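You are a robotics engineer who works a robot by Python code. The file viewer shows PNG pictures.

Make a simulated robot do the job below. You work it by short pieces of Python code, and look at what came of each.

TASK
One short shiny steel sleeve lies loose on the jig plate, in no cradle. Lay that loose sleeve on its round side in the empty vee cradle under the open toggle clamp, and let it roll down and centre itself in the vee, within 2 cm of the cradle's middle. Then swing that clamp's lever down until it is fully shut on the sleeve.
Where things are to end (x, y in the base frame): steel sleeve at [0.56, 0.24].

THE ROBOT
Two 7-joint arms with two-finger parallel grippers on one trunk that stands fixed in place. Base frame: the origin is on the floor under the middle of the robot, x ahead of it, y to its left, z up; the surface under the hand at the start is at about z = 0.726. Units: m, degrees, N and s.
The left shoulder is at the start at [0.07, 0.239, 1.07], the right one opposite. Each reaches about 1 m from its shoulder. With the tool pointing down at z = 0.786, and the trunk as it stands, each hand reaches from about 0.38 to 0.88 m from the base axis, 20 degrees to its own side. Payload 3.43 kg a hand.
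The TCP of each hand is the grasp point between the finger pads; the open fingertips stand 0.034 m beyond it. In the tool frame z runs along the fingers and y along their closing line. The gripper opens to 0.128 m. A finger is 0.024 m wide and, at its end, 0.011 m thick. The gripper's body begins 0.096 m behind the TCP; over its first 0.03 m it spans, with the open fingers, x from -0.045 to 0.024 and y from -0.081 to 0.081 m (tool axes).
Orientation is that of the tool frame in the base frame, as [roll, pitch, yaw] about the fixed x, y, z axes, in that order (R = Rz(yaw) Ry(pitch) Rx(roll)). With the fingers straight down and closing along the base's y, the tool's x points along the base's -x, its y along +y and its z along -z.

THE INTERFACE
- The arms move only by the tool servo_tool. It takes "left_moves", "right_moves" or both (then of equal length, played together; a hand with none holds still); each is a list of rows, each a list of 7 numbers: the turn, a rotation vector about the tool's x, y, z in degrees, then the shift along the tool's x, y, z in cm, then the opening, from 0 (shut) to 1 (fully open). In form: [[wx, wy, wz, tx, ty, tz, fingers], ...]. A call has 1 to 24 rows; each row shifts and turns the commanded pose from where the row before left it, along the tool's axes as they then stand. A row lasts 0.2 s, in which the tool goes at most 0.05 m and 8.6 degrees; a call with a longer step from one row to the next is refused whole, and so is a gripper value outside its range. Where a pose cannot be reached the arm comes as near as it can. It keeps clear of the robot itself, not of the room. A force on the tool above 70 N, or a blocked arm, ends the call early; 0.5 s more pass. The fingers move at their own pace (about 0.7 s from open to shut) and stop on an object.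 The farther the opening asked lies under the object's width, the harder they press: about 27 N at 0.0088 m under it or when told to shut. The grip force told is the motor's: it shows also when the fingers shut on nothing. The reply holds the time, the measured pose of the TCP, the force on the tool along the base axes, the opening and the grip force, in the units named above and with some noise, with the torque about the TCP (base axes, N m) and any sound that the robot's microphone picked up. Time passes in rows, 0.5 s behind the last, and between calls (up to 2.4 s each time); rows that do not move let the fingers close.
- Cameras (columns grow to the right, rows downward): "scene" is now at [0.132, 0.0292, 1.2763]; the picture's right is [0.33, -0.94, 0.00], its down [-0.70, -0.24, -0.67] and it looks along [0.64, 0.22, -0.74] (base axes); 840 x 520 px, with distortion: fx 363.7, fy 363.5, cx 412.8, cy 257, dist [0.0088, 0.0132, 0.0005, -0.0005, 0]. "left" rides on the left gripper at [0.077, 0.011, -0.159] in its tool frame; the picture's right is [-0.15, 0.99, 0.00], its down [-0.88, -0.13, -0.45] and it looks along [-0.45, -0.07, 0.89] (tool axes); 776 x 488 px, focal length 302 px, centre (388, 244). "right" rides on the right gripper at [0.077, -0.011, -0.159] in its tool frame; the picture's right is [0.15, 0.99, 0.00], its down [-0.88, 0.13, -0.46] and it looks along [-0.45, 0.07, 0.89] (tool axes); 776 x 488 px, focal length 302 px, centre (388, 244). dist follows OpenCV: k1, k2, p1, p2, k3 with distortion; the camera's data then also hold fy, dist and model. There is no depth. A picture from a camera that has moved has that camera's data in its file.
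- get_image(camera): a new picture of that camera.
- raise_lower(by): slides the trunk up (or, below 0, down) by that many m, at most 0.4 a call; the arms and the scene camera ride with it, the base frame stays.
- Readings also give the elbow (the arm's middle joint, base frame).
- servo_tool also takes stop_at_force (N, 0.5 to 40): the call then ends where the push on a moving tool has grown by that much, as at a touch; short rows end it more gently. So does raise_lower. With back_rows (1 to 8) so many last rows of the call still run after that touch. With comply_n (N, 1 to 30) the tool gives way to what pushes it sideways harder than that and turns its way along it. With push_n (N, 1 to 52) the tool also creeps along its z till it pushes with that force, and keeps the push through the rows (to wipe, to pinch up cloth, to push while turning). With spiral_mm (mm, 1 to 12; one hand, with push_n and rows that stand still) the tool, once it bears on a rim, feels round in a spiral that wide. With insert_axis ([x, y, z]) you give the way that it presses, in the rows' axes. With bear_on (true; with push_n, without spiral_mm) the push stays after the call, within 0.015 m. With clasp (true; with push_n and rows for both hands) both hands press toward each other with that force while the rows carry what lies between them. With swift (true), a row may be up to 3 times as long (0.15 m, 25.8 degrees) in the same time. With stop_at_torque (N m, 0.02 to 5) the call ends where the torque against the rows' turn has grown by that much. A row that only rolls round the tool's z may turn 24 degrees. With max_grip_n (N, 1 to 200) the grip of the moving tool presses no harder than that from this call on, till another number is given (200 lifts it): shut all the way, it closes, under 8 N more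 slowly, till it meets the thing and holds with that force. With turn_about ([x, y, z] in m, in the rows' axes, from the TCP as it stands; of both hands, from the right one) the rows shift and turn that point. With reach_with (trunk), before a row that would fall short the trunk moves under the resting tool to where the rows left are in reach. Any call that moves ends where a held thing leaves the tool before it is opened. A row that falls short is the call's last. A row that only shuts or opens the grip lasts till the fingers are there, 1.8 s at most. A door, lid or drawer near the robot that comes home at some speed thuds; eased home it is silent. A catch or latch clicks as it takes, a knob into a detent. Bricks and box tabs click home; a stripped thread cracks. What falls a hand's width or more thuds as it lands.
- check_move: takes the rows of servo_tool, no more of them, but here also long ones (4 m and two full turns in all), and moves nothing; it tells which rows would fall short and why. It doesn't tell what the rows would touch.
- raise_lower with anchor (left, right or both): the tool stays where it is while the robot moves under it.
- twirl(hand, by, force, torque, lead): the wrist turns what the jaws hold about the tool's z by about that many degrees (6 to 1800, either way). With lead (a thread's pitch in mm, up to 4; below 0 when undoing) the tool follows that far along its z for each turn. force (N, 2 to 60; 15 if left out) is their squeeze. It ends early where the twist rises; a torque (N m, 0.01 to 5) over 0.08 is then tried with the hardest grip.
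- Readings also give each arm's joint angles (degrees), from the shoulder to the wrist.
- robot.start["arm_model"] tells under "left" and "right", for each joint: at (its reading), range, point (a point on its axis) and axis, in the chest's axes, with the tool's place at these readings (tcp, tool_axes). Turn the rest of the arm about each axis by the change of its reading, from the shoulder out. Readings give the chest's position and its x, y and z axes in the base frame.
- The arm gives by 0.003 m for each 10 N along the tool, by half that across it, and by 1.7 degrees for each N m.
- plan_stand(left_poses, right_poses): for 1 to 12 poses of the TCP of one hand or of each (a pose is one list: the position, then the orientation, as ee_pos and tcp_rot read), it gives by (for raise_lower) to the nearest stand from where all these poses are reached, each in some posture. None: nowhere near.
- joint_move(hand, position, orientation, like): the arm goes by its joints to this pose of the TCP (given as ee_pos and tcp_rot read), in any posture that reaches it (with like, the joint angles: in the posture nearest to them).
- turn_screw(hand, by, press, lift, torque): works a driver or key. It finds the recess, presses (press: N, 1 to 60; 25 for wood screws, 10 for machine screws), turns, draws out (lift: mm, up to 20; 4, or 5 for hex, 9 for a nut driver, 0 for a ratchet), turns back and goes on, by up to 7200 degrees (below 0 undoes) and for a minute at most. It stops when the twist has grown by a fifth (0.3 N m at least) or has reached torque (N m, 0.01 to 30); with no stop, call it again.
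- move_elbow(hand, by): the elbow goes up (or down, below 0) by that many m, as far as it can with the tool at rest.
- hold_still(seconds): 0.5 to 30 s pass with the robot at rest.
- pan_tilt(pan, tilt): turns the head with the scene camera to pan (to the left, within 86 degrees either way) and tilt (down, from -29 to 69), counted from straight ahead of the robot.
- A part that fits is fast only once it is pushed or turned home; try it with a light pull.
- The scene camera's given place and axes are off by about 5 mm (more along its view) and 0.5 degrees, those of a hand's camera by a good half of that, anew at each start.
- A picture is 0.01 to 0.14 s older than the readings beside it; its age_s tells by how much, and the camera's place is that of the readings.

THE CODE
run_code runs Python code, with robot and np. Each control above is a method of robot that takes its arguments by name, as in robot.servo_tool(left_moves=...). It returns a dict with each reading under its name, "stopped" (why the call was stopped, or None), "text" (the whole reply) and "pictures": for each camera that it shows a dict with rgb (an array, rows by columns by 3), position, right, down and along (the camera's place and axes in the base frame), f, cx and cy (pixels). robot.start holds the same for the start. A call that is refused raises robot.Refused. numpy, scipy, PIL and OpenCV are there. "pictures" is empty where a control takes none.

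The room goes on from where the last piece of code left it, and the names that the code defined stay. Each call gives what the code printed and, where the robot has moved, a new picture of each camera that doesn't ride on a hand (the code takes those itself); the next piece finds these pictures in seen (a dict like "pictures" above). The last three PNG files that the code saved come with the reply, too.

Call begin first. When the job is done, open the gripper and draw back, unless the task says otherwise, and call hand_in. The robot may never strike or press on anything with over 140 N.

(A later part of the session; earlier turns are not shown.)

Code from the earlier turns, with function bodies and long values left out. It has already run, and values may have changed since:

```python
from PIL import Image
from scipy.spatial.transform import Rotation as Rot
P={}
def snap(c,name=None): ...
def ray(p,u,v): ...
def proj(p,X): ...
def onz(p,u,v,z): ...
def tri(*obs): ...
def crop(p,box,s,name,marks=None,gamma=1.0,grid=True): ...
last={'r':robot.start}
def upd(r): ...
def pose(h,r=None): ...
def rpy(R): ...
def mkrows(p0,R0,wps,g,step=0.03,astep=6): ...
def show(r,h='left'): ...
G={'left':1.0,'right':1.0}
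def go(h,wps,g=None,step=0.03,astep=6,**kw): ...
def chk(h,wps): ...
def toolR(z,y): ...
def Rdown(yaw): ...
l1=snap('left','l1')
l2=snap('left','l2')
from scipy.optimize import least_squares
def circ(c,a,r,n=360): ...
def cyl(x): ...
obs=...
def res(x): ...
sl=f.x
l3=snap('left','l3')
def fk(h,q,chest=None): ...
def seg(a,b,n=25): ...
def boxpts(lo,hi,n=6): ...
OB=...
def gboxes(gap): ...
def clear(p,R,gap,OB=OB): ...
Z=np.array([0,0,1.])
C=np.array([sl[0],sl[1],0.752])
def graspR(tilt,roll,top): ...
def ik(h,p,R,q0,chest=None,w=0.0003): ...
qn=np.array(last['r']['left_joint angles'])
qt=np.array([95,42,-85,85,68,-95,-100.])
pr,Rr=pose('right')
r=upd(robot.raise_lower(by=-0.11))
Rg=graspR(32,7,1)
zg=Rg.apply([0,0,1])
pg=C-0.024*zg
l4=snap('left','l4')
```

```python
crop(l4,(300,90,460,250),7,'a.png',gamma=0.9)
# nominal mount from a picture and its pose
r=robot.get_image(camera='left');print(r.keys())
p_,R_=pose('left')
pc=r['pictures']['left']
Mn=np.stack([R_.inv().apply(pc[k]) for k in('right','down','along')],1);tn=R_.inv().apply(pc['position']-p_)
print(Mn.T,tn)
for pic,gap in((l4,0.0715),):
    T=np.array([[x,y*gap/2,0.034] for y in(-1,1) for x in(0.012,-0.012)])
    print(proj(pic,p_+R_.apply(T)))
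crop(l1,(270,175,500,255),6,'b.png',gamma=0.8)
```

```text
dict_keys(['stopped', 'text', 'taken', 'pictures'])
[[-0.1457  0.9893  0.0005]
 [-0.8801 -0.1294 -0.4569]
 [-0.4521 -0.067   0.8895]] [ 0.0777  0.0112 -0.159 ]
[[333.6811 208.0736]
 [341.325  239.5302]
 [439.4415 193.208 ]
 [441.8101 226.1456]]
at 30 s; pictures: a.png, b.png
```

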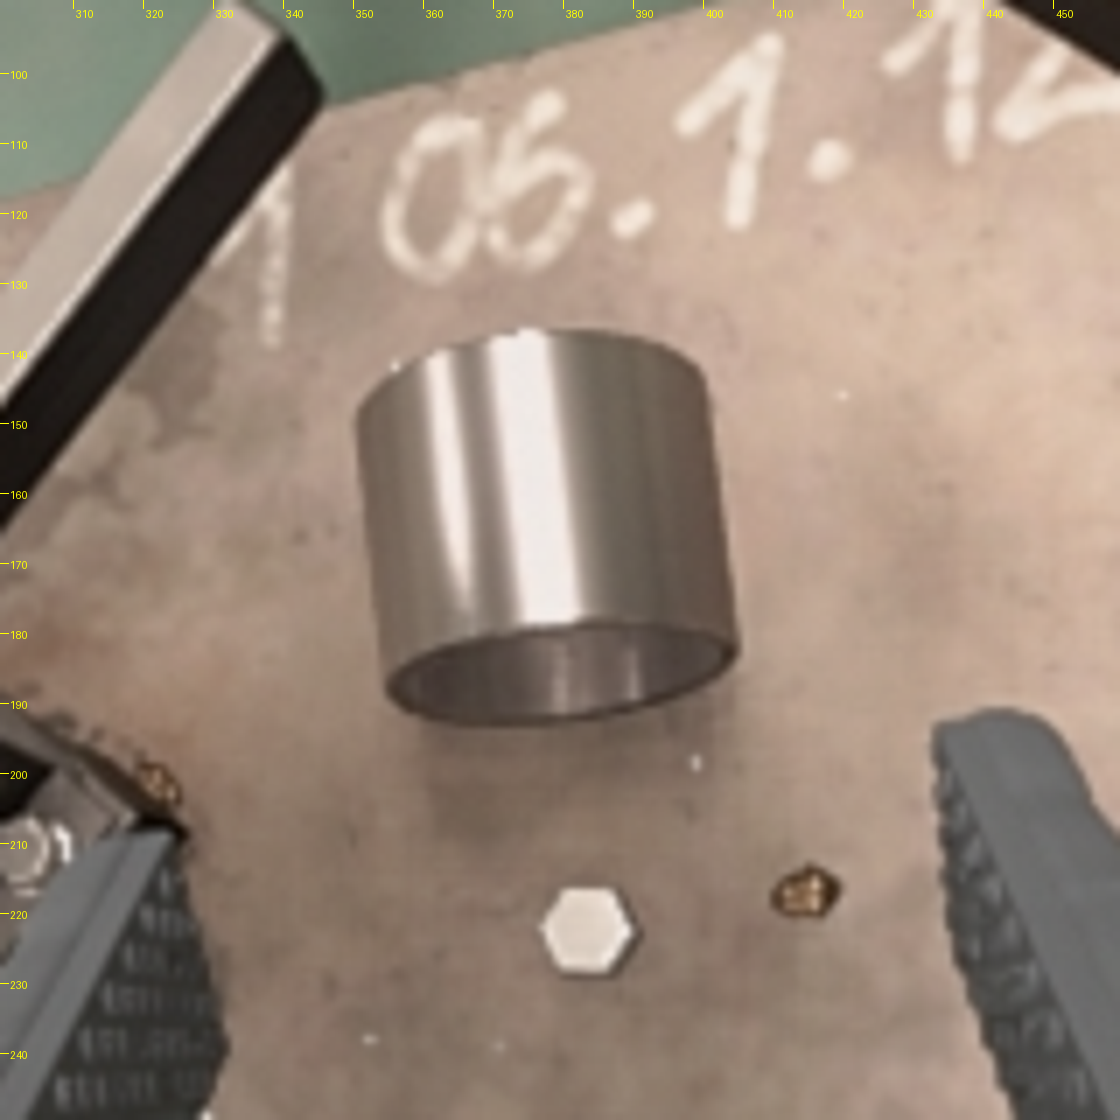

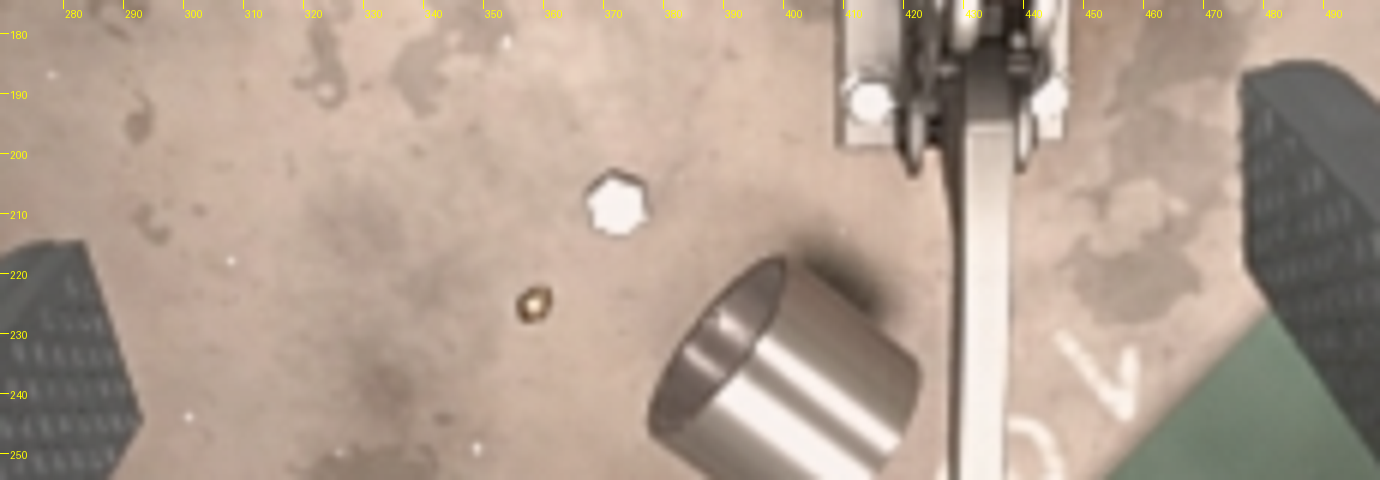

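```python
Mn=np.stack([[-0.147,0.9891,0],[-0.8805,-0.131,-0.4555],[-0.4505,-0.067,0.8902]],1);Mn=Rot.from_matrix(Mn).as_matrix();tn=np.array([0.077,0.011,-0.159])
def corr(p,x):
    q=dict(p);M=np.stack([p['right'],p['down'],p['along']],1)
    q['position']=np.array(p['position'])+M@x[:3];M2=M@Rot.from_rotvec(x[3:6]).as_matrix()
    q['right'],q['down'],q['along']=M2.T;return q
toolcam={'position':tn,'right':Mn[:,0],'down':Mn[:,1],'along':Mn[:,2],'f':302.3,'cx':388,'cy':244}
F={'bolt':[(l1,372.3,208.8),(l2,444.5,196.7),(l3,401.2,182),(l4,383.3,222.4)],
'dot':[(l1,408.8,275.2),(l2,472.5,264.8),(l3,435.5,254),(l4,417.8,112.4)],
'dot2':[(l1,421,261),(l2,486.7,250.2),(l3,449,238.5),(l4,389.7,120.5)],
'blob':[(l1,358.3,225),(l3,385.8,199.8),(l4,414.5,217)],
'sp1':[(l1,348.9,249.1),(l4,419.8,146)][:0],
'sp2':[(l2,447,215.8),(l3,404.8,202.7),(l4,399,198.4)],
'Lbolt':[(l1,414.5,191.5),(l2,502,177),(l3,450.7,159.3),(l4,302.5,210.8)],
'Ltip':[(l1,428.3,282),(l3,465,254),(l4,339,93.7)],
'Rbolt':[(l1,325.8,294),(l3,353.2,270),(l4,512.5,172)],
'Rbolt2':[(l1,303.5,295.8),(l3,330,272.3),(l4,546,192.5)],
'Lknee':[(l1,430.5,194.5),(l2,529.5,179.3),(l3,472.8,158.7),(l4,261,197.5)],
}
F={k:v for k,v in F.items() if v}
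FT=[((0.0115,-0.1283/2,0.034),(283.5,214.7)),((-0.0115,-0.1283/2,0.034),(293.2,244.5)),((0.0115,0.1283/2,0.034),(476,187)),((-0.0115,0.1283/2,0.034),(476.7,218.5)),
((0.0115,-0.0715/2,0.034),(324,208.5)),((-0.0115,-0.0715/2,0.034),(332.3,239.5)),((0.0115,0.0715/2,0.034),(432.7,193.3))]
def BA(F,FT):
    keys=list(F);pics=[]
    for v in F.values():
        for o in v:
            if not any(o[0] is p for p in pics):pics.append(o[0])
    X0=np.array([tri(*F[k])[0] for k in keys]).ravel();npic=len(pics)
    def res(x):
        o=[*(x[:3]/0.003),*(x[3:6]/np.radians(0.4))]
        d=x[6:6+6*npic].reshape(-1,6);o+=list((d[:,:3]/0.0005).ravel())+list((d[:,3:]/np.radians(0.12)).ravel())
        X=x[6+6*npic:].reshape(-1,3);cp=[corr(corr(p,x[:6]),dd) for p,dd in zip(pics,d)]
        for k,Xk in zip(keys,X):
            for p,u,v in F[k]:
                i=[j for j,pp in enumerate(pics) if pp is p][0];o+=list((proj(cp[i],Xk)[0]-(u,v))/0.6)
        tc=corr(toolcam,x[:6])
        for T,uv in FT:o+=list((proj(tc,np.array(T))[0]-uv)/1.5)
        return np.array(o)
    s=least_squares(res,np.r_[np.zeros(6+6*npic),X0],x_scale=0.01)
    return s,dict(zip(keys,s.x[6+6*npic:].reshape(-1,3))),npic
s,X,npic=BA(F,FT);cx=s.x[:6]
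print(cx[:3],np.degrees(cx[3:]),s.cost);print(np.round(s.fun[6+6*npic:],1))
for k in X:print(k,X[k])
obs=[(corr(p,cx),k,pts) for p,k,pts in obs[:4]]+[(corr(l4,cx),0,[(354.3,187.5),(360,182.7),(372,179.3),(388,178),(400,179.5),(405,183),(399,188.3),(385,192),(370,193.2),(358,191.3)]),(corr(l4,cx),1,[(350.4,149),(354,143.7),(364,139),(378,136.5),(390,137.5),(398,141)])]
def res(x):
    Cc=cyl(x);return [np.linalg.norm(proj(p,Cc[k])-q,axis=1).min() for p,k,pts in obs for q in pts]
f=least_squares(res,sl,diff_step=1e-3,x_scale=[1,1,1,30,1,1]);print(f.x,np.degrees(f.x[3]),np.round(f.fun,1));sl=f.x
```

```text
[ 0.0043 -0.0002  0.0031] [-0.0226  0.3304  0.141 ] 10.797449730172389
[-0.5 -0.2  0.1 -0.3 -0.1  0.2 -0.1 -0.4 -0.1  0.1  0.4  0.1 -0.1 -0.3
  0.2 -0.   0.1 -0.   0.4  0.1 -0.2  0.1  0.1  0.2  0.  -0.   0.1  0.2
  0.   0.2 -0.9  0.2  0.2 -0.3 -0.4 -0.4 -0.5 -0.4 -0.8  0.1  0.2 -0.3
 -0.4 -0.9 -0.1  0.3  0.4 -0.1  0.1  0.2 -0.3 -0.7 -0.6  0.3 -0.2 -0.5
  0.2 -0.1 -0.1  0.3 -0.   0.1  0.7  0.8  0.8  0.3  0.6  0.5  0.7  1.9
 -0.1 -0.5 -0.  -0.2 -0.1 -0.5 -0.2  0.3  0.4 -0.3  0.2 -0.5 -0.5 -0.5]
bolt [0.8005 0.4109 0.7279]
dot [0.9295 0.4515 0.7235]
dot2 [0.9046 0.475  0.7237]
blob [0.8255 0.3847 0.7232]
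sp2 [0.8336 0.4125 0.7239]
Lbolt [0.7645 0.4736 0.7859]
Ltip [0.8682 0.4758 0.8384]
Rbolt [0.9046 0.3239 0.7825]
Rbolt2 [0.904  0.2894 0.7816]
Lknee [0.7576 0.4896 0.8295]
[0.8475 0.4462 0.7502 0.7227 0.0276 0.0436] 41.407713504902794 [0.7 0.7 0.3 0.6 0.5 0.6 0.3 0.3 0.3 0.1 0.4 0.5 0.2 0.1 0.4 0.5 0.3 0.4
 0.4 0.4 0.2 0.7 0.2 0.2 0.5 0.5 0.3 0.1 0.3 0.3 0.1 0.1 0.2 0.2 0.1 0.2
 0.2 0.1 0.1]
at 30 s; pictures: none, as the robot has not moved
```

```python
def snapc(name=None):
    p=corr(snap('left'),cx)
    if name:P[name]=p
    return p
for k in OB: OB[k]=OB[k]+[0.0015,0.0055,0]
a=np.array([np.cos(sl[3]),np.sin(sl[3]),0]);n=np.cross(a,Z);C=np.array([sl[0],sl[1],0.751])
Rg=graspR(32,6,1);zg=Rg.apply([0,0,1]);pg=C-0.025*zg
tips=np.array([[x,y,0.034] for x in(-.012,.012) for y in(-0.047,0.047)])
print((pg+Rg.apply(tips))[:,2],clear(pg,Rg,0.072))
go('left',[(pg-0.13*zg,Rg)])
go('left',[(pg-0.05*zg,Rg)],step=0.015,stop_at_force=8)
l5=snapc('l5')
crop(l5,(188,40,588,340),3,'a.png',marks=np.vstack(cyl(sl))[::15])
p_,R_=pose('left');print('sleeve in tool',R_.inv().apply(C-p_))
```

```text
[0.742  0.7322 0.7546 0.7448] [(0.0092, 'baseL', 'fin-1'), (0.0121, 'leverL', 'fin-1')]
t 31.6 stop None pos [0.7963, 0.3843, 0.882] rot [-172.7, -31.9, 37.4] F [0.4, -0.1, 0.8] M [0.0, 0.03, 0.02] gap 0.0715 gf 0.0 q [84.0, 36.8, -91.5, 75.8, 53.6, -84.8, -98.0] elbow [0.4319, 0.4678, 1.1222]
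   | left joints allow a turn about the tool's z of: [80.0, -350.0]
t 35.3 stop None pos [0.8199, 0.4151, 0.8136] rot [-172.6, -31.9, 37.3] F [0.6, 0.8, -0.1] M [-0.01, 0.0, 0.03] gap 0.0715 gf 0.1 q [78.6, 34.3, -91.7, 64.2, 51.5, -75.6, -102.3] elbow [0.4319, 0.4548, 1.0847]
   | left joints allow a turn about the tool's z of: [70.0, -340.0]
sleeve in tool [0.0016 0.0017 0.0751]
at 35 s; pictures: scene, a.png
```

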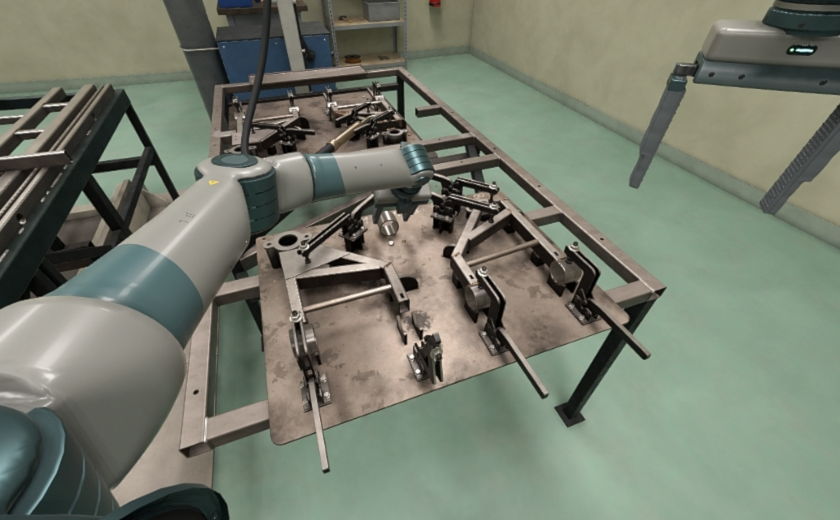

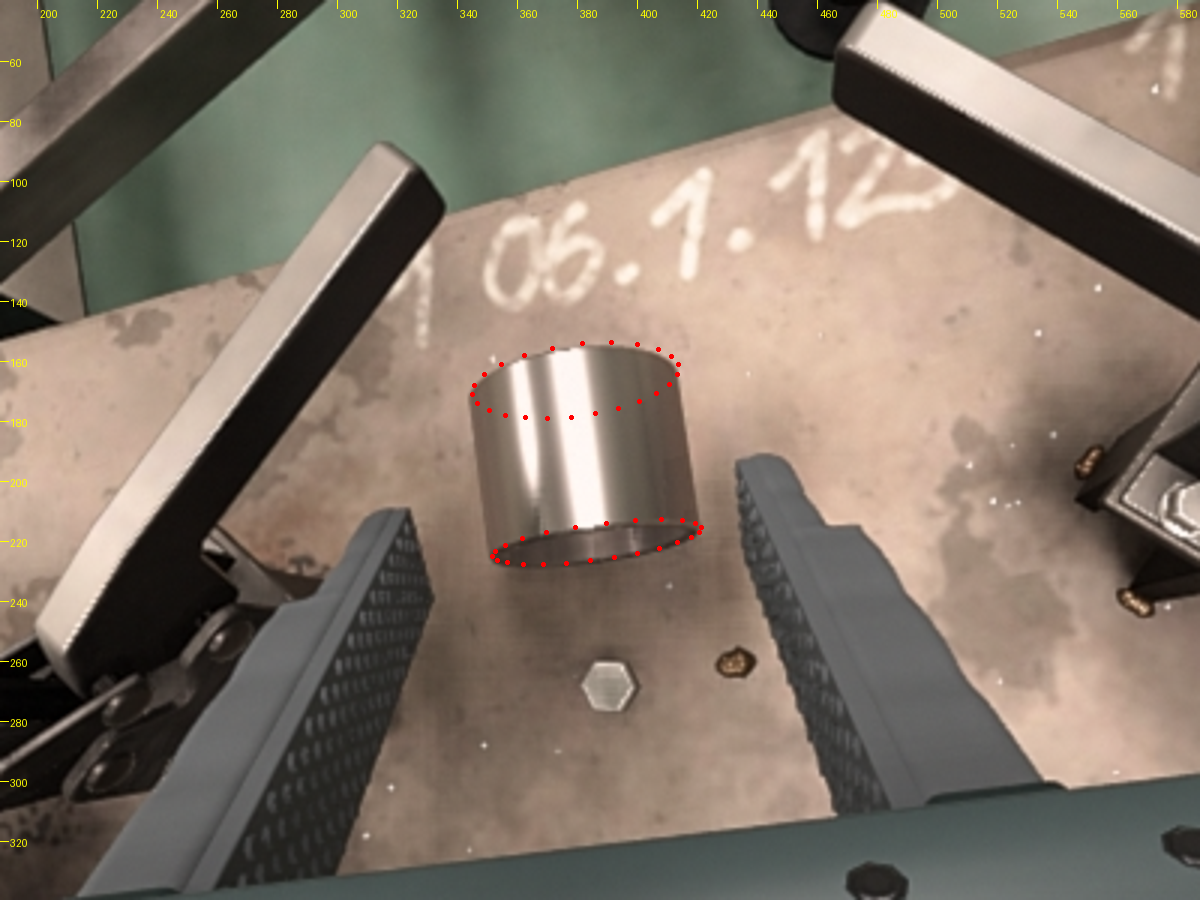

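```python
pg=C-0.023*zg+0.001*n
r=go('left',[(pg,Rg)],step=0.01,stop_at_force=6)
l6=snapc('l6')
crop(l6,(188,40,588,340),3,'a.png',marks=np.vstack(cyl(sl))[::15])
p_,R_=pose('left');print('sleeve in tool',R_.inv().apply(C-p_))
```

```text
t 38.0 stop None pos [0.8408, 0.4338, 0.7702] rot [-173.4, -31.9, 38.2] F [-0.5, -0.2, 0.6] M [0.0, 0.02, -0.03] gap 0.0715 gf 0.1 q [75.1, 30.7, -91.1, 52.4, 51.2, -68.4, -106.6] elbow [0.4428, 0.4297, 1.0639]
   | left joints allow a turn about the tool's z of: [70.0, -330.0]
sleeve in tool [ 0.0009 -0.0029  0.0237]
at 38 s; pictures: scene, a.png
```

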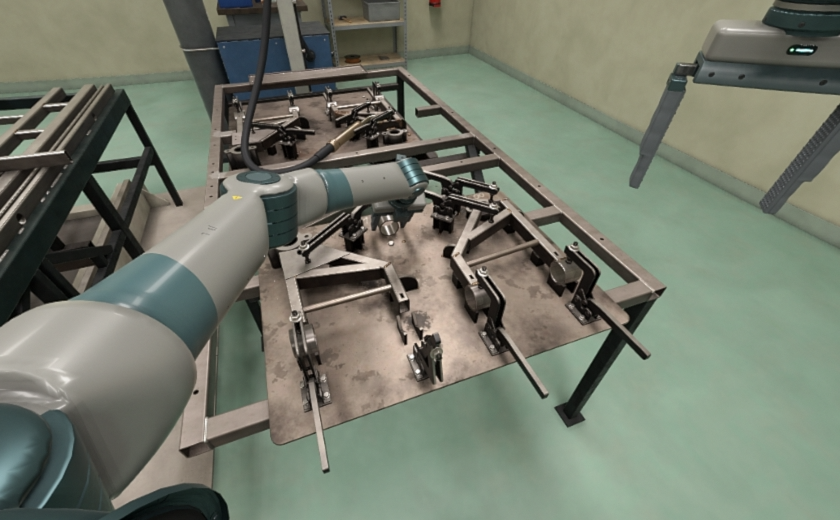

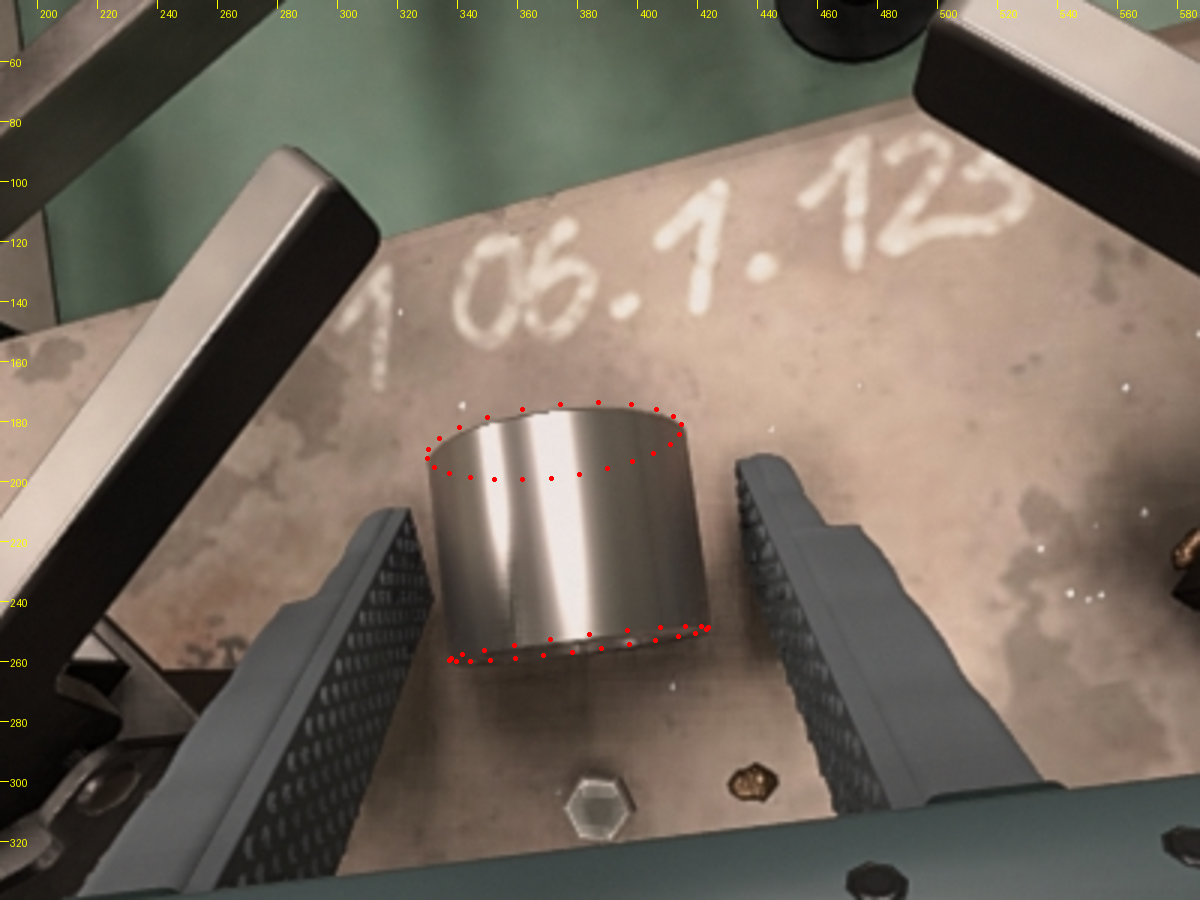

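```python
r=upd(robot.servo_tool(left_moves=[[0,0,0,0,-0.2,0.1,G['left']],[0,0,0,0,0,0,G['left']]]));show(r)
r=upd(robot.servo_tool(left_moves=[[0,0,0,0,0,0,0.0]]+[[0,0,0,0,0,0,0.0]]*3,max_grip_n=25));show(r);G['left']=0.0
l7=snapc('l7')
p_,R_=pose('left');pgr,Rgr=p_,R_
go('left',[(p_-0.03*zg,R_)],step=0.008)
l8=snapc('l8')
im1=crop(l7,(278,120,478,320),3,'a.png');im2=crop(l8,(278,120,478,320),3,'a.png')
def side(ims,name):
    W=sum(i.width for i in ims);H=max(i.height for i in ims);o=Image.new('RGB',(W,H));x=0
    for i in ims:o.paste(i,(x,0));x+=i.width
    o.save(name)
side([im1,im2],'a.png')
```

```text
t 39.3 stop None pos [0.8399, 0.4376, 0.771] rot [-173.4, -31.9, 38.2] F [-0.7, 0.5, 0.3] M [0.0, -0.04, 0.0] gap 0.0715 gf 0.0 q [75.1, 31.0, -91.1, 52.6, 51.2, -68.3, -106.7] elbow [0.4422, 0.4302, 1.0571]
   | left joints allow a turn about the tool's z of: [70.0, -330.0]
t 40.5 stop None pos [0.8398, 0.4377, 0.7712] rot [-173.3, -31.9, 38.1] F [0.8, -0.4, 0.7] M [0.02, -0.01, -0.01] gap 0.0559 gf 26.9 q [75.1, 31.0, -91.0, 52.6, 51.3, -68.4, -106.8] elbow [0.4432, 0.4311, 1.0625]
   | left joints allow a turn about the tool's z of: [70.0, -330.0]
t 41.8 stop None pos [0.8298, 0.4249, 0.7957] rot [-173.3, -31.8, 38.1] F [0.2, 0.6, -1.9] M [0.0, 0.0, -0.01] gap 0.0559 gf 27.3 q [76.9, 33.0, -90.7, 59.2, 51.0, -72.7, -104.3] elbow [0.44, 0.4444, 1.0764]
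   | left joints allow a turn about the tool's z of: [70.0, -330.0]
at 42 s; pictures: scene, a.png
```

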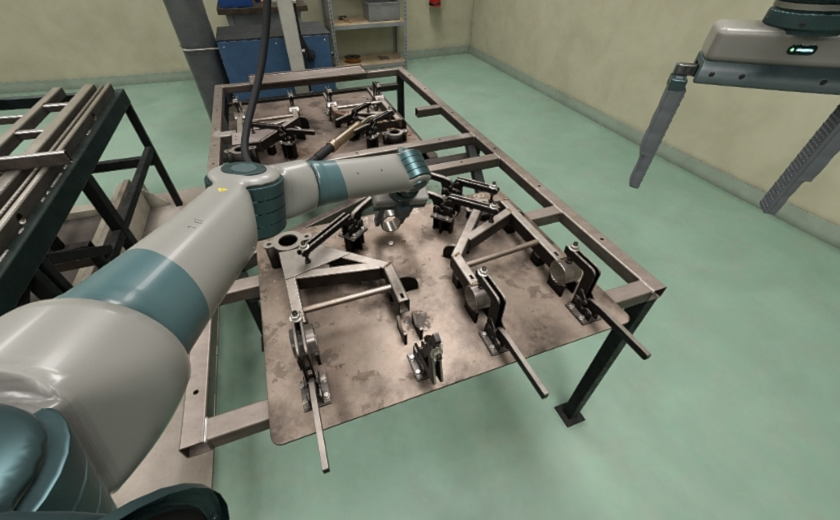

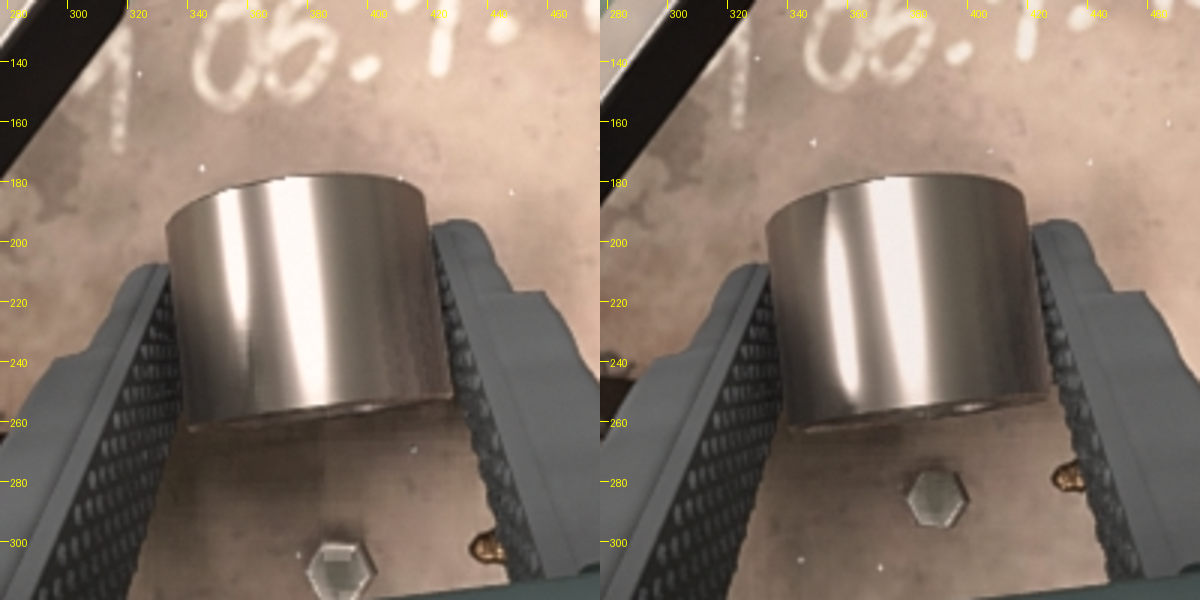

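```python
C2=np.array([0.768,0.338,0.751])
off=pgr-C
print(off,clear(C2+off,Rgr,0.08))
go('left',[(pgr-0.09*zg,Rgr),(C2+off+[0,0,0.07],Rgr)],step=0.012)
l9=snapc('l9')
s2_=sl.copy();s2_[:3]=C2
crop(l9,(0,0,776,488),1.6,'a.png',marks=np.vstack(cyl(s2_))[::15])
```

```text
[-0.0077 -0.0085  0.0202] [(0.0205, 'weld', 'body'), (0.0297, 'weld', 'fin-1')]
t 45.0 stop None pos [0.759, 0.3291, 0.8417] rot [-173.3, -31.9, 38.1] F [0.2, 0.5, -1.7] M [-0.01, 0.04, 0.0] gap 0.0559 gf 27.0 q [80.5, 35.4, -91.9, 84.2, 50.8, -88.3, -87.7] elbow [0.4325, 0.4599, 1.0963]
   | left joints allow a turn about the tool's z of: [90.0, -330.0]
at 45 s; pictures: scene, a.png
```

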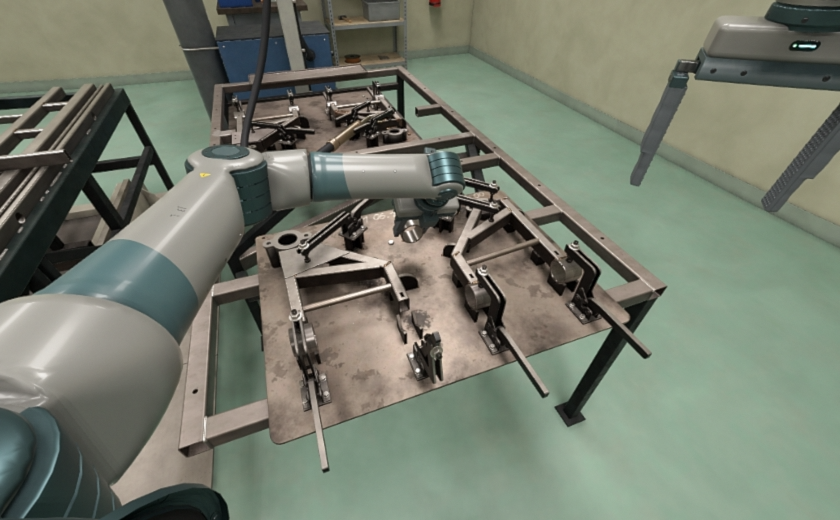

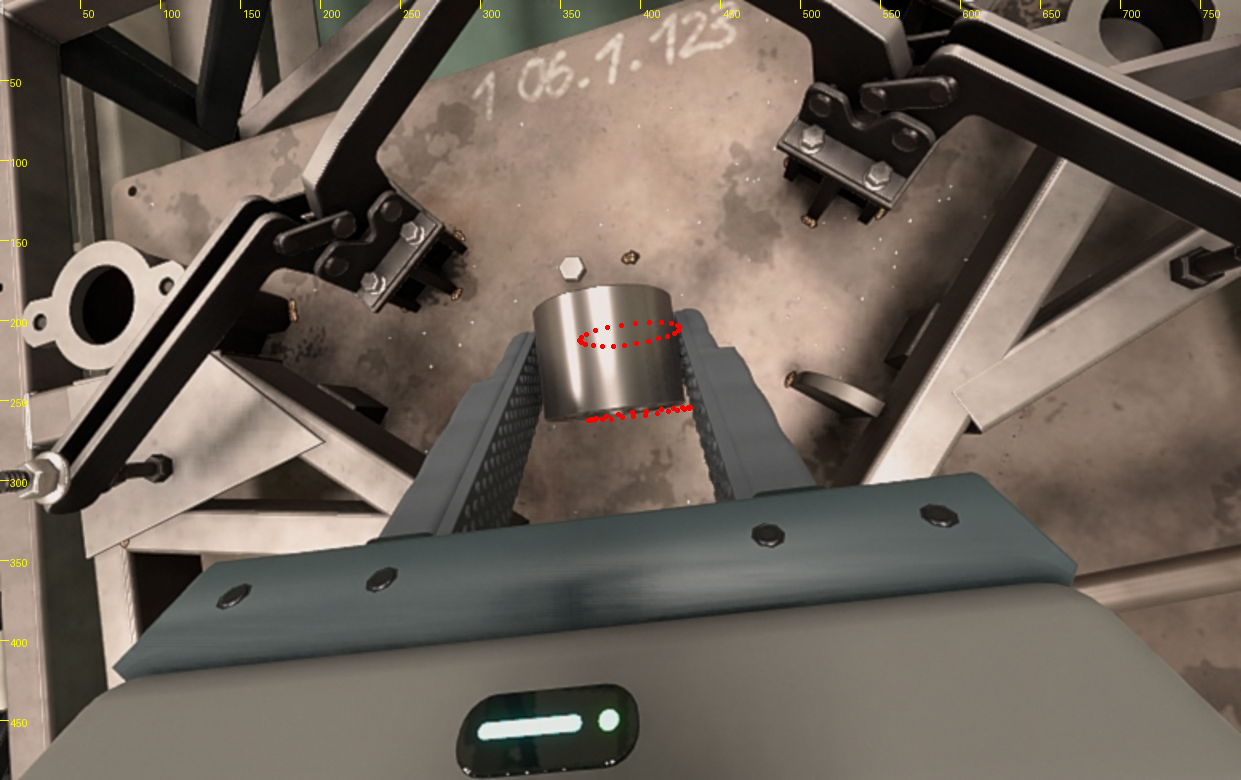

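```python
l1c,l2c,l3c=[corr(p,cx) for p in(l1,l2,l3)]
w2=tri((l1c,211.5,217),(l2c,294,203));print(w2)
w2b=tri((l2c,299,251),(l9,597,244));print(w2b)
w1=tri((l1c,289,129),(l2c,385,112.5));print(w1)
print('stop2',tri((l2c,350.5,218),(l3c,306.5,204),(l9,493,237.5)))
print('stop1',tri((l1c,353.5,147),(l3c,383,115)))
print('stop1b',tri((l2c,339,129),(l3c,290.5,112)))
OB['weld']=np.vstack([seg([0.669,0.34,0.798],[0.64,0.48,0.798]),seg([0.669,0.34,0.798],[0.58,0.26,0.798]),seg([0.66,0.395,0.78],[0.70,0.39,0.76])])
OB['weld2']=np.vstack([seg(w2[0]+[0,0.015,0],[0.9,0.2,0.8]),seg(w2[0]+[0,0.015,0],w2[0]+[-0.08,-0.07,0])])
for roll in(0,-3,-6):
  for c2 in([0.768,0.338,0.751],[0.775,0.345,0.751]):
    Rr_=Rot.from_rotvec(a*np.radians(roll));print(roll,c2,clear(np.array(c2)+Rr_.apply(off),Rr_*Rgr,0.08))
```

```text
(array([0.7576, 0.211 , 0.7914]), [0.0009, 0.0009])
(array([0.8463, 0.1914, 0.7511]), [0.0093, 0.0093])
(array([0.6696, 0.341 , 0.7909]), [0.0002, 0.0002])
stop2 (array([0.8126, 0.2662, 0.7279]), [0.0001, 0.0008, 0.0008])
stop1 (array([0.7095, 0.3989, 0.716 ]), [0.0018, 0.0018])
stop1b (array([0.6864, 0.2744, 0.7119]), [0.0001, 0.0001])
0 [0.768, 0.338, 0.751] [(0.0294, 'weld', 'fin-1'), (0.0297, 'weld2', 'body')]
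0 [0.775, 0.345, 0.751] [(0.0298, 'weld2', 'body'), (0.033, 'weld', 'tip-1')]
-3 [0.768, 0.338, 0.751] [(0.0268, 'weld', 'fin-1'), (0.0316, 'weld', 'tip-1')]
-3 [0.775, 0.345, 0.751] [(0.0322, 'weld', 'tip-1'), (0.0337, 'weld2', 'body')]
-6 [0.768, 0.338, 0.751] [(0.0238, 'weld', 'fin-1'), (0.0304, 'weld', 'body')]
-6 [0.775, 0.345, 0.751] [(0.0304, 'weld', 'body'), (0.0312, 'weld', 'fin-1')]
at 45 s; pictures: none, as the robot has not moved
```

```python
Rr_=Rot.from_rotvec(a*np.radians(-3));C2=np.array([0.772,0.342,0.751]);R2=Rr_*Rgr;p2=C2+Rr_.apply(off)
go('left',[(p2+[0,0,0.015],R2)],step=0.012)
r=go('left',[(p2+[0,0,-0.005],R2)],step=0.0015,stop_at_force=3)
r=upd(robot.hold_still(seconds=0.5));show(r)
print(p2)
```

```text
t 46.6 stop None pos [0.7651, 0.3343, 0.7849] rot [-177.0, -32.2, 39.8] F [-0.5, -0.1, -2.2] M [-0.03, -0.02, -0.01] gap 0.0559 gf 27.0 q [74.9, 35.4, -92.2, 81.1, 46.2, -80.5, -85.6] elbow [0.4238, 0.4611, 1.0687]
   | left joints allow a turn about the tool's z of: [100.0, -330.0]
t 49.8 stop stopped in row 13 (left hand): the force on the tool changed by as much as was asked; the commanded pose now lies on the row's line, as far along as the tool got pos [0.7647, 0.3348, 0.7712] rot [-176.7, -32.1, 40.2] F [0.3, -0.7, -1.0] M [0.0, 0.01, 0.03] gap 0.0559 gf 27.0 q [73.7, 34.8, -92.3, 79.7, 45.7, -79.8, -85.3] elbow [0.4247, 0.4576, 1.0607]
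   | left joints allow a turn about the tool's z of: [100.0, -330.0]
   | stopped in row 13 (left hand): the force on the tool changed by as much as was asked; the commanded pose now lies on the row's line, as far along as the tool got
t 50.3 stop None pos [0.7648, 0.3349, 0.7712] rot [-176.8, -32.0, 40.3] F [-0.9, -0.1, -1.8] M [-0.02, 0.01, 0.0] gap 0.0559 gf 27.2 q [73.7, 34.8, -92.3, 79.7, 45.7, -79.7, -85.3] elbow [0.4247, 0.4576, 1.0607]
[0.7636 0.3343 0.7712]
at 50 s; pictures: scene
```

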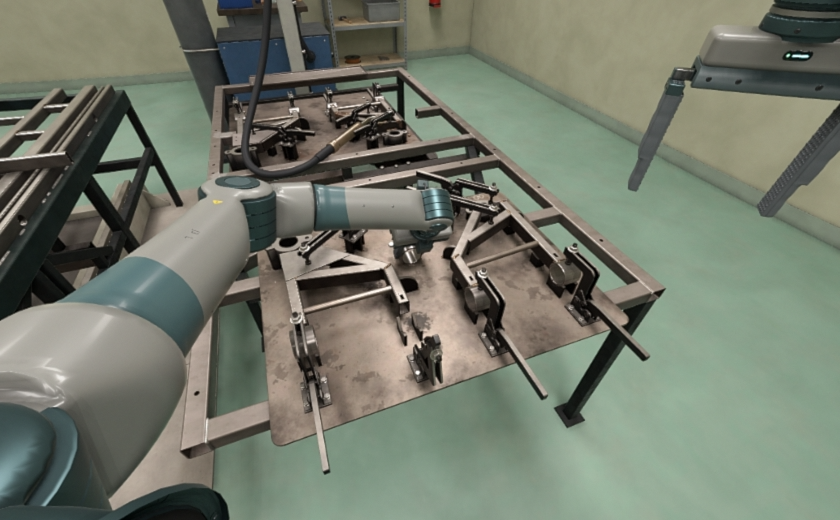

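```python
p_,R_=pose('left')
go('left',[(p_+[0,0,-0.0006],R_)])
r=upd(robot.servo_tool(left_moves=[[0,0,0,0,0,0,g/0.128] for g in(0.050,0.054,0.058,0.062,0.066)]));show(r);G['left']=0.066/0.128
la=snapc()
r=upd(robot.hold_still(seconds=2));show(r)
lb=snapc()
side([crop(p,(278,120,478,320),3,'a.png') for p in(la,lb)],'a.png')
```

```text
t 50.7 stop None pos [0.7649, 0.335, 0.7712] rot [-176.9, -32.0, 40.3] F [-0.7, -0.6, -0.8] M [-0.01, 0.0, 0.0] gap 0.0559 gf 26.9 q [73.7, 34.9, -92.3, 79.7, 45.7, -79.7, -85.3] elbow [0.4247, 0.4576, 1.0607]
   | left joints allow a turn about the tool's z of: [100.0, -330.0]
t 52.7 stop None pos [0.7645, 0.3332, 0.77] rot [-176.9, -32.0, 40.1] F [-1.1, -0.8, -0.4] M [0.0, 0.01, -0.01] gap 0.066 gf 0.0 q [73.6, 34.8, -92.3, 79.6, 45.7, -79.7, -85.4] elbow [0.4247, 0.4576, 1.0607]
   | left joints allow a turn about the tool's z of: [100.0, -330.0]
t 54.7 stop None pos [0.7645, 0.3332, 0.7698] rot [-176.9, -32.0, 40.1] F [0.4, 0.0, 0.2] M [0.01, 0.02, -0.02] gap 0.066 gf 0.0 q [73.6, 34.8, -92.3, 79.6, 45.7, -79.7, -85.4] elbow [0.4241, 0.4551, 1.0617]
at 55 s; pictures: scene, a.png
```

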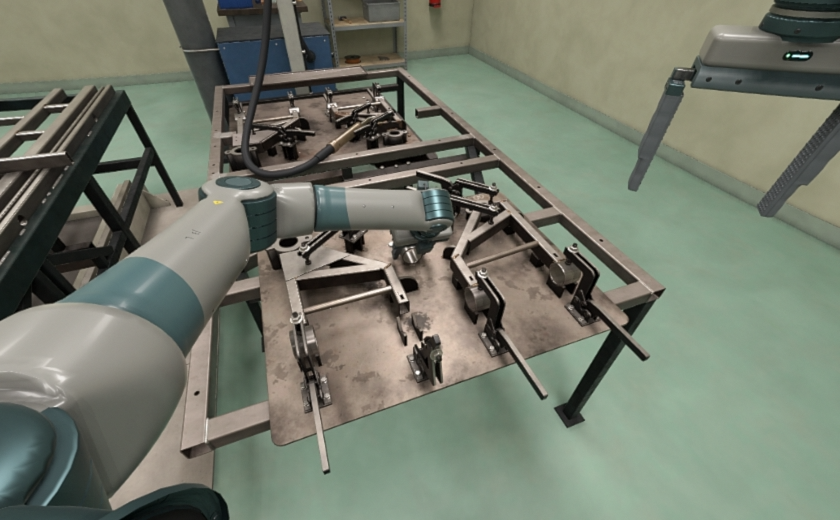

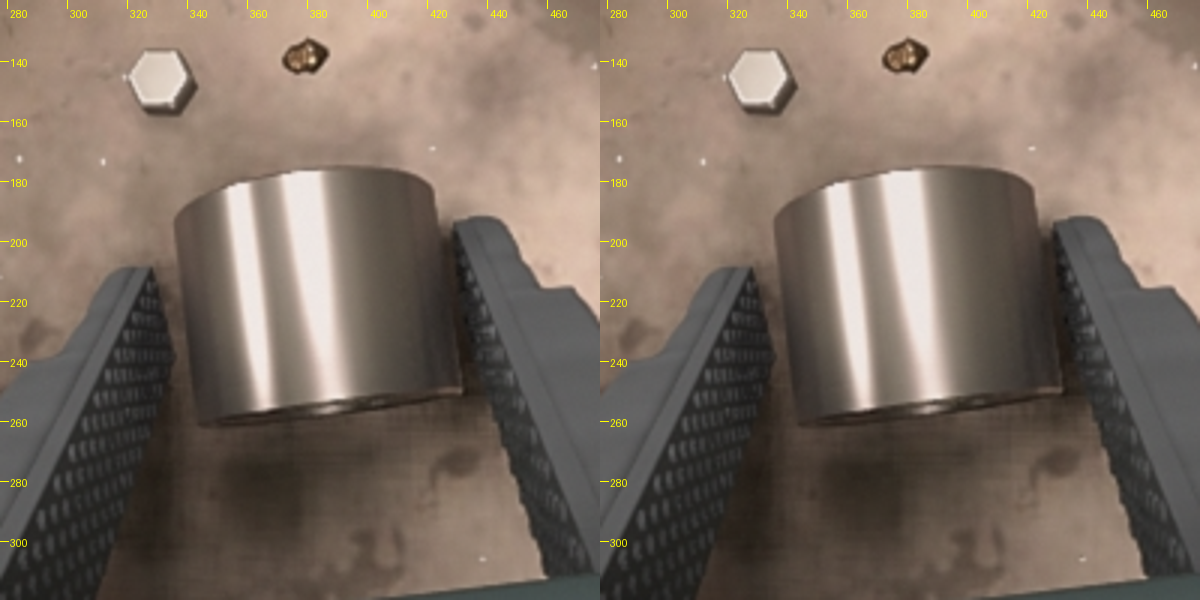

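```python
p_,R_=pose('left')
go('left',[(p_+[0,0,0.002],R_)],g=0.08/0.128)
go('left',[(p_+[0,0,0.06],R_)],step=0.015)
go('left',[([0.72,0.32,0.95],Rdown(225)),([0.57,0.25,0.95],Rdown(225))],g=1.0)
m1=snapc('m1')
crop(m1,(0,0,776,488),1.6,'a.png',gamma=0.8)
```

```text
t 55.3 stop None pos [0.7632, 0.334, 0.7716] rot [-176.8, -31.9, 40.1] F [-1.1, -0.1, 0.5] M [0.02, 0.0, 0.0] gap 0.0802 gf 0.0 q [73.8, 34.8, -92.2, 79.4, 45.9, -79.8, -85.6] elbow [0.4241, 0.4571, 1.0602]
   | left joints allow a turn about the tool's z of: [100.0, -330.0]
t 57.4 stop None pos [0.766, 0.3326, 0.8293] rot [-176.8, -31.9, 40.1] F [0.1, 0.0, -0.3] M [-0.01, 0.04, -0.02] gap 0.0802 gf 0.0 q [77.8, 36.2, -90.3, 83.2, 48.7, -84.7, -87.1] elbow [0.4262, 0.4638, 1.0874]
   | left joints allow a turn about the tool's z of: [90.0, -330.0]
t 60.3 stop None pos [0.5689, 0.2522, 0.947] rot [179.9, -0.5, 45.0] F [-0.3, 0.2, 0.1] M [-0.02, 0.0, 0.04] gap 0.1281 gf 0.1 q [82.2, 47.1, -76.0, 111.1, 87.3, -99.6, -71.9] elbow [0.383, 0.5322, 1.1324]
   | left joints allow a turn about the tool's z of: [100.0, -240.0]
at 60 s; pictures: scene, a.png
```

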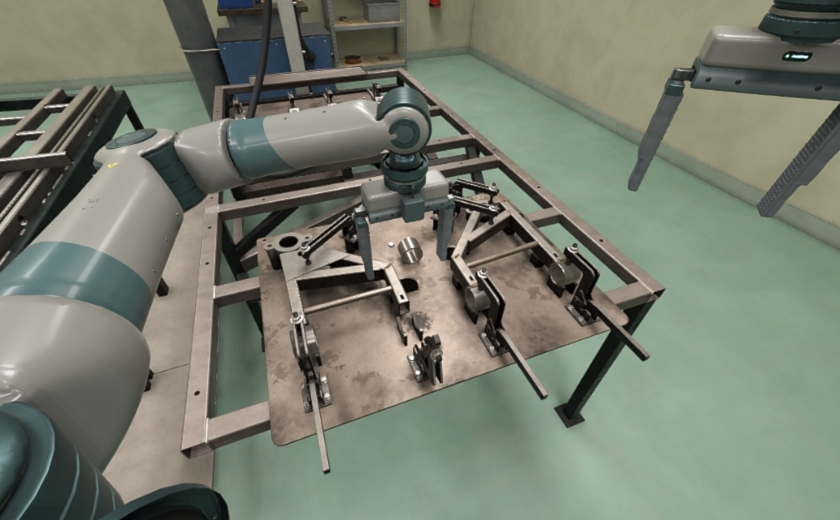

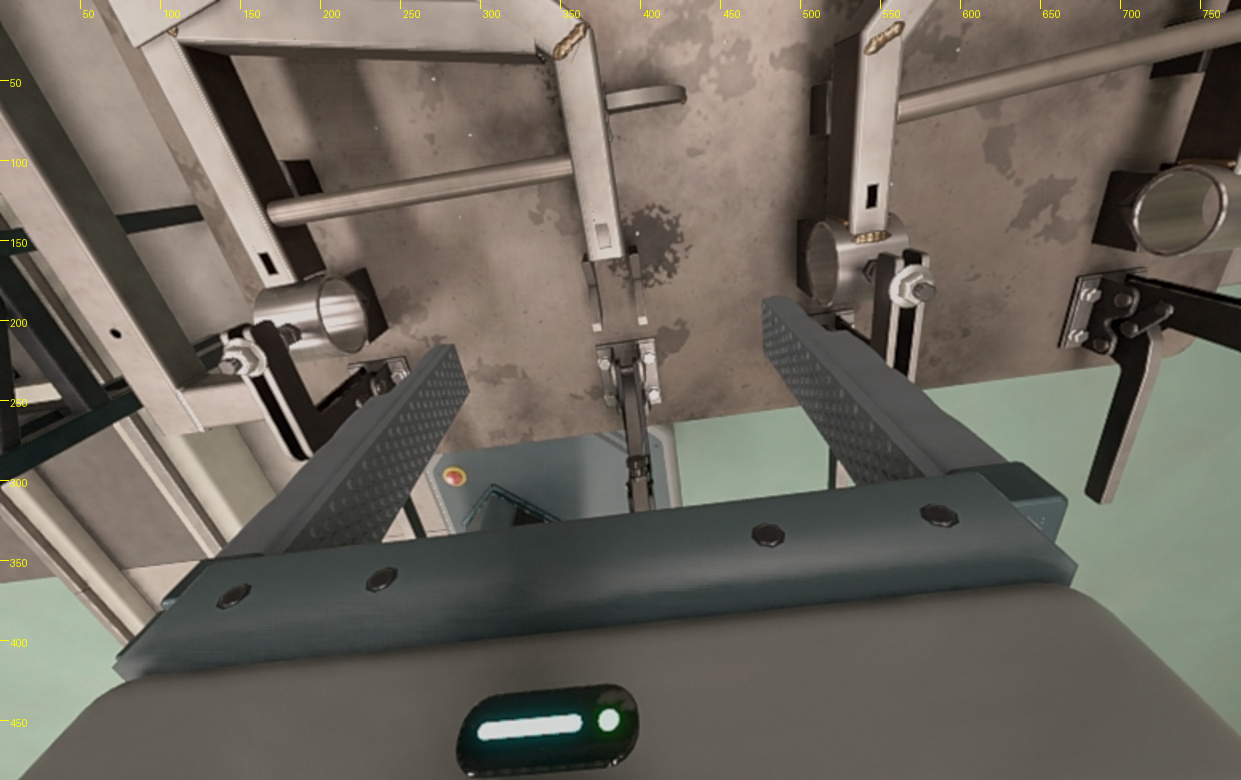

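```python
U=np.array([1,1,0])/2**.5;W=np.array([-1,1,0])/2**.5
crop(m1,(330,130,450,330),6,'b.png',gamma=0.7)
t=np.radians(15);Rv=toolR(-Z*np.cos(t)-W*np.sin(t),U)
pv=np.array([0.51,0.19,0.93])+W*0.12
chk('left',[(pv+[0,0,0.04],Rv),(pv,Rv)])
go('left',[(pv+[0,0,0.04],Rv),(pv,Rv)])
m2=snapc('m2')
crop(m2,(0,0,776,488),1.6,'a.png',gamma=0.7)
```

```text
every row is in reach
t 64.9 stop None pos [0.4241, 0.2732, 0.9341] rot [-179.6, 15.1, 135.1] F [0.9, -0.1, 0.2] M [-0.01, -0.01, -0.01] gap 0.1281 gf 0.1 q [76.1, 68.9, -72.7, 142.8, 83.4, -83.1, 28.3] elbow [0.2499, 0.629, 1.1243]
   | left joints allow a turn about the tool's z of: [200.0, -140.0]
at 65 s; pictures: scene, b.png, a.png
```

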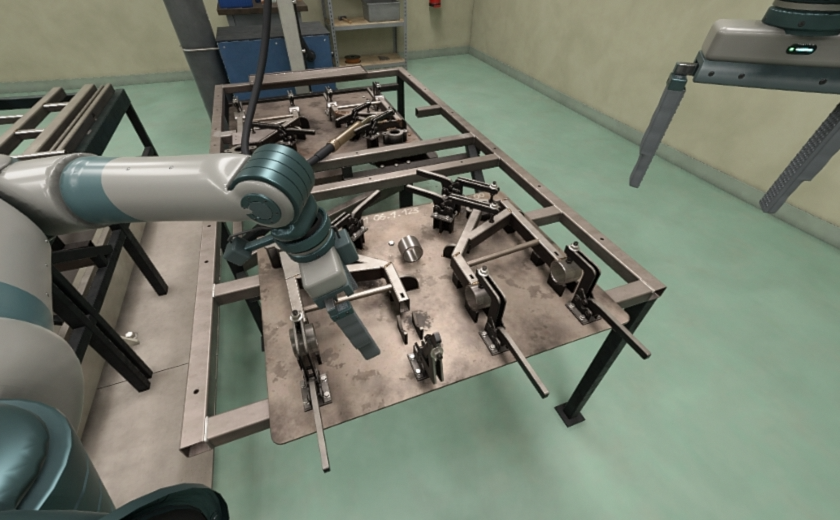

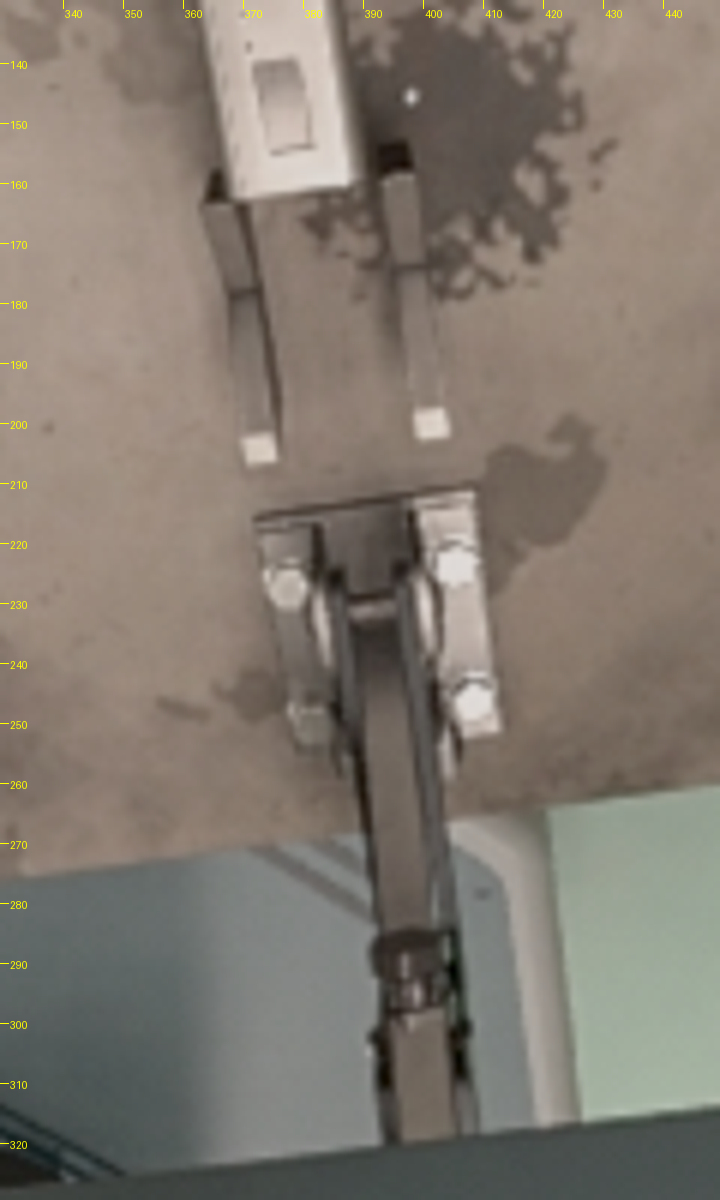

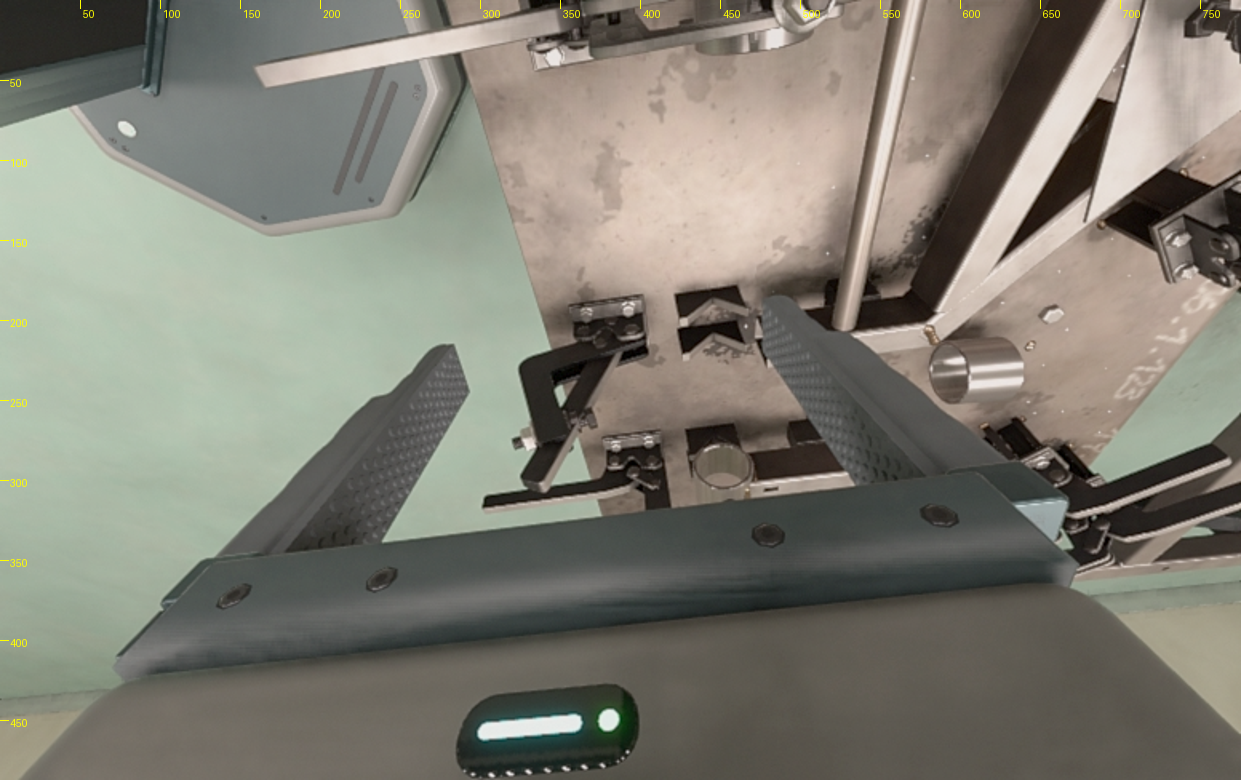

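```python
crop(m2,(310,170,490,330),7,'a.png',gamma=0.6)
# second side view, shifted toward the cradle
go('left',[(pv+U*0.06+W*0.02+[0,0,-0.02],Rv)])
m3=snapc('m3')
crop(m3,(250,160,460,330),6,'b.png',gamma=0.6)
```

```text
t 66.0 stop None pos [0.4561, 0.3336, 0.9085] rot [-179.9, 14.8, 134.9] F [0.7, 0.1, 0.6] M [-0.03, -0.01, 0.01] gap 0.1281 gf 0.0 q [73.5, 75.0, -75.1, 134.7, 82.5, -77.9, 14.2] elbow [0.2109, 0.6457, 1.1285]
   | left joints allow a turn about the tool's z of: [180.0, -150.0]
at 66 s; pictures: scene, a.png, b.png
```

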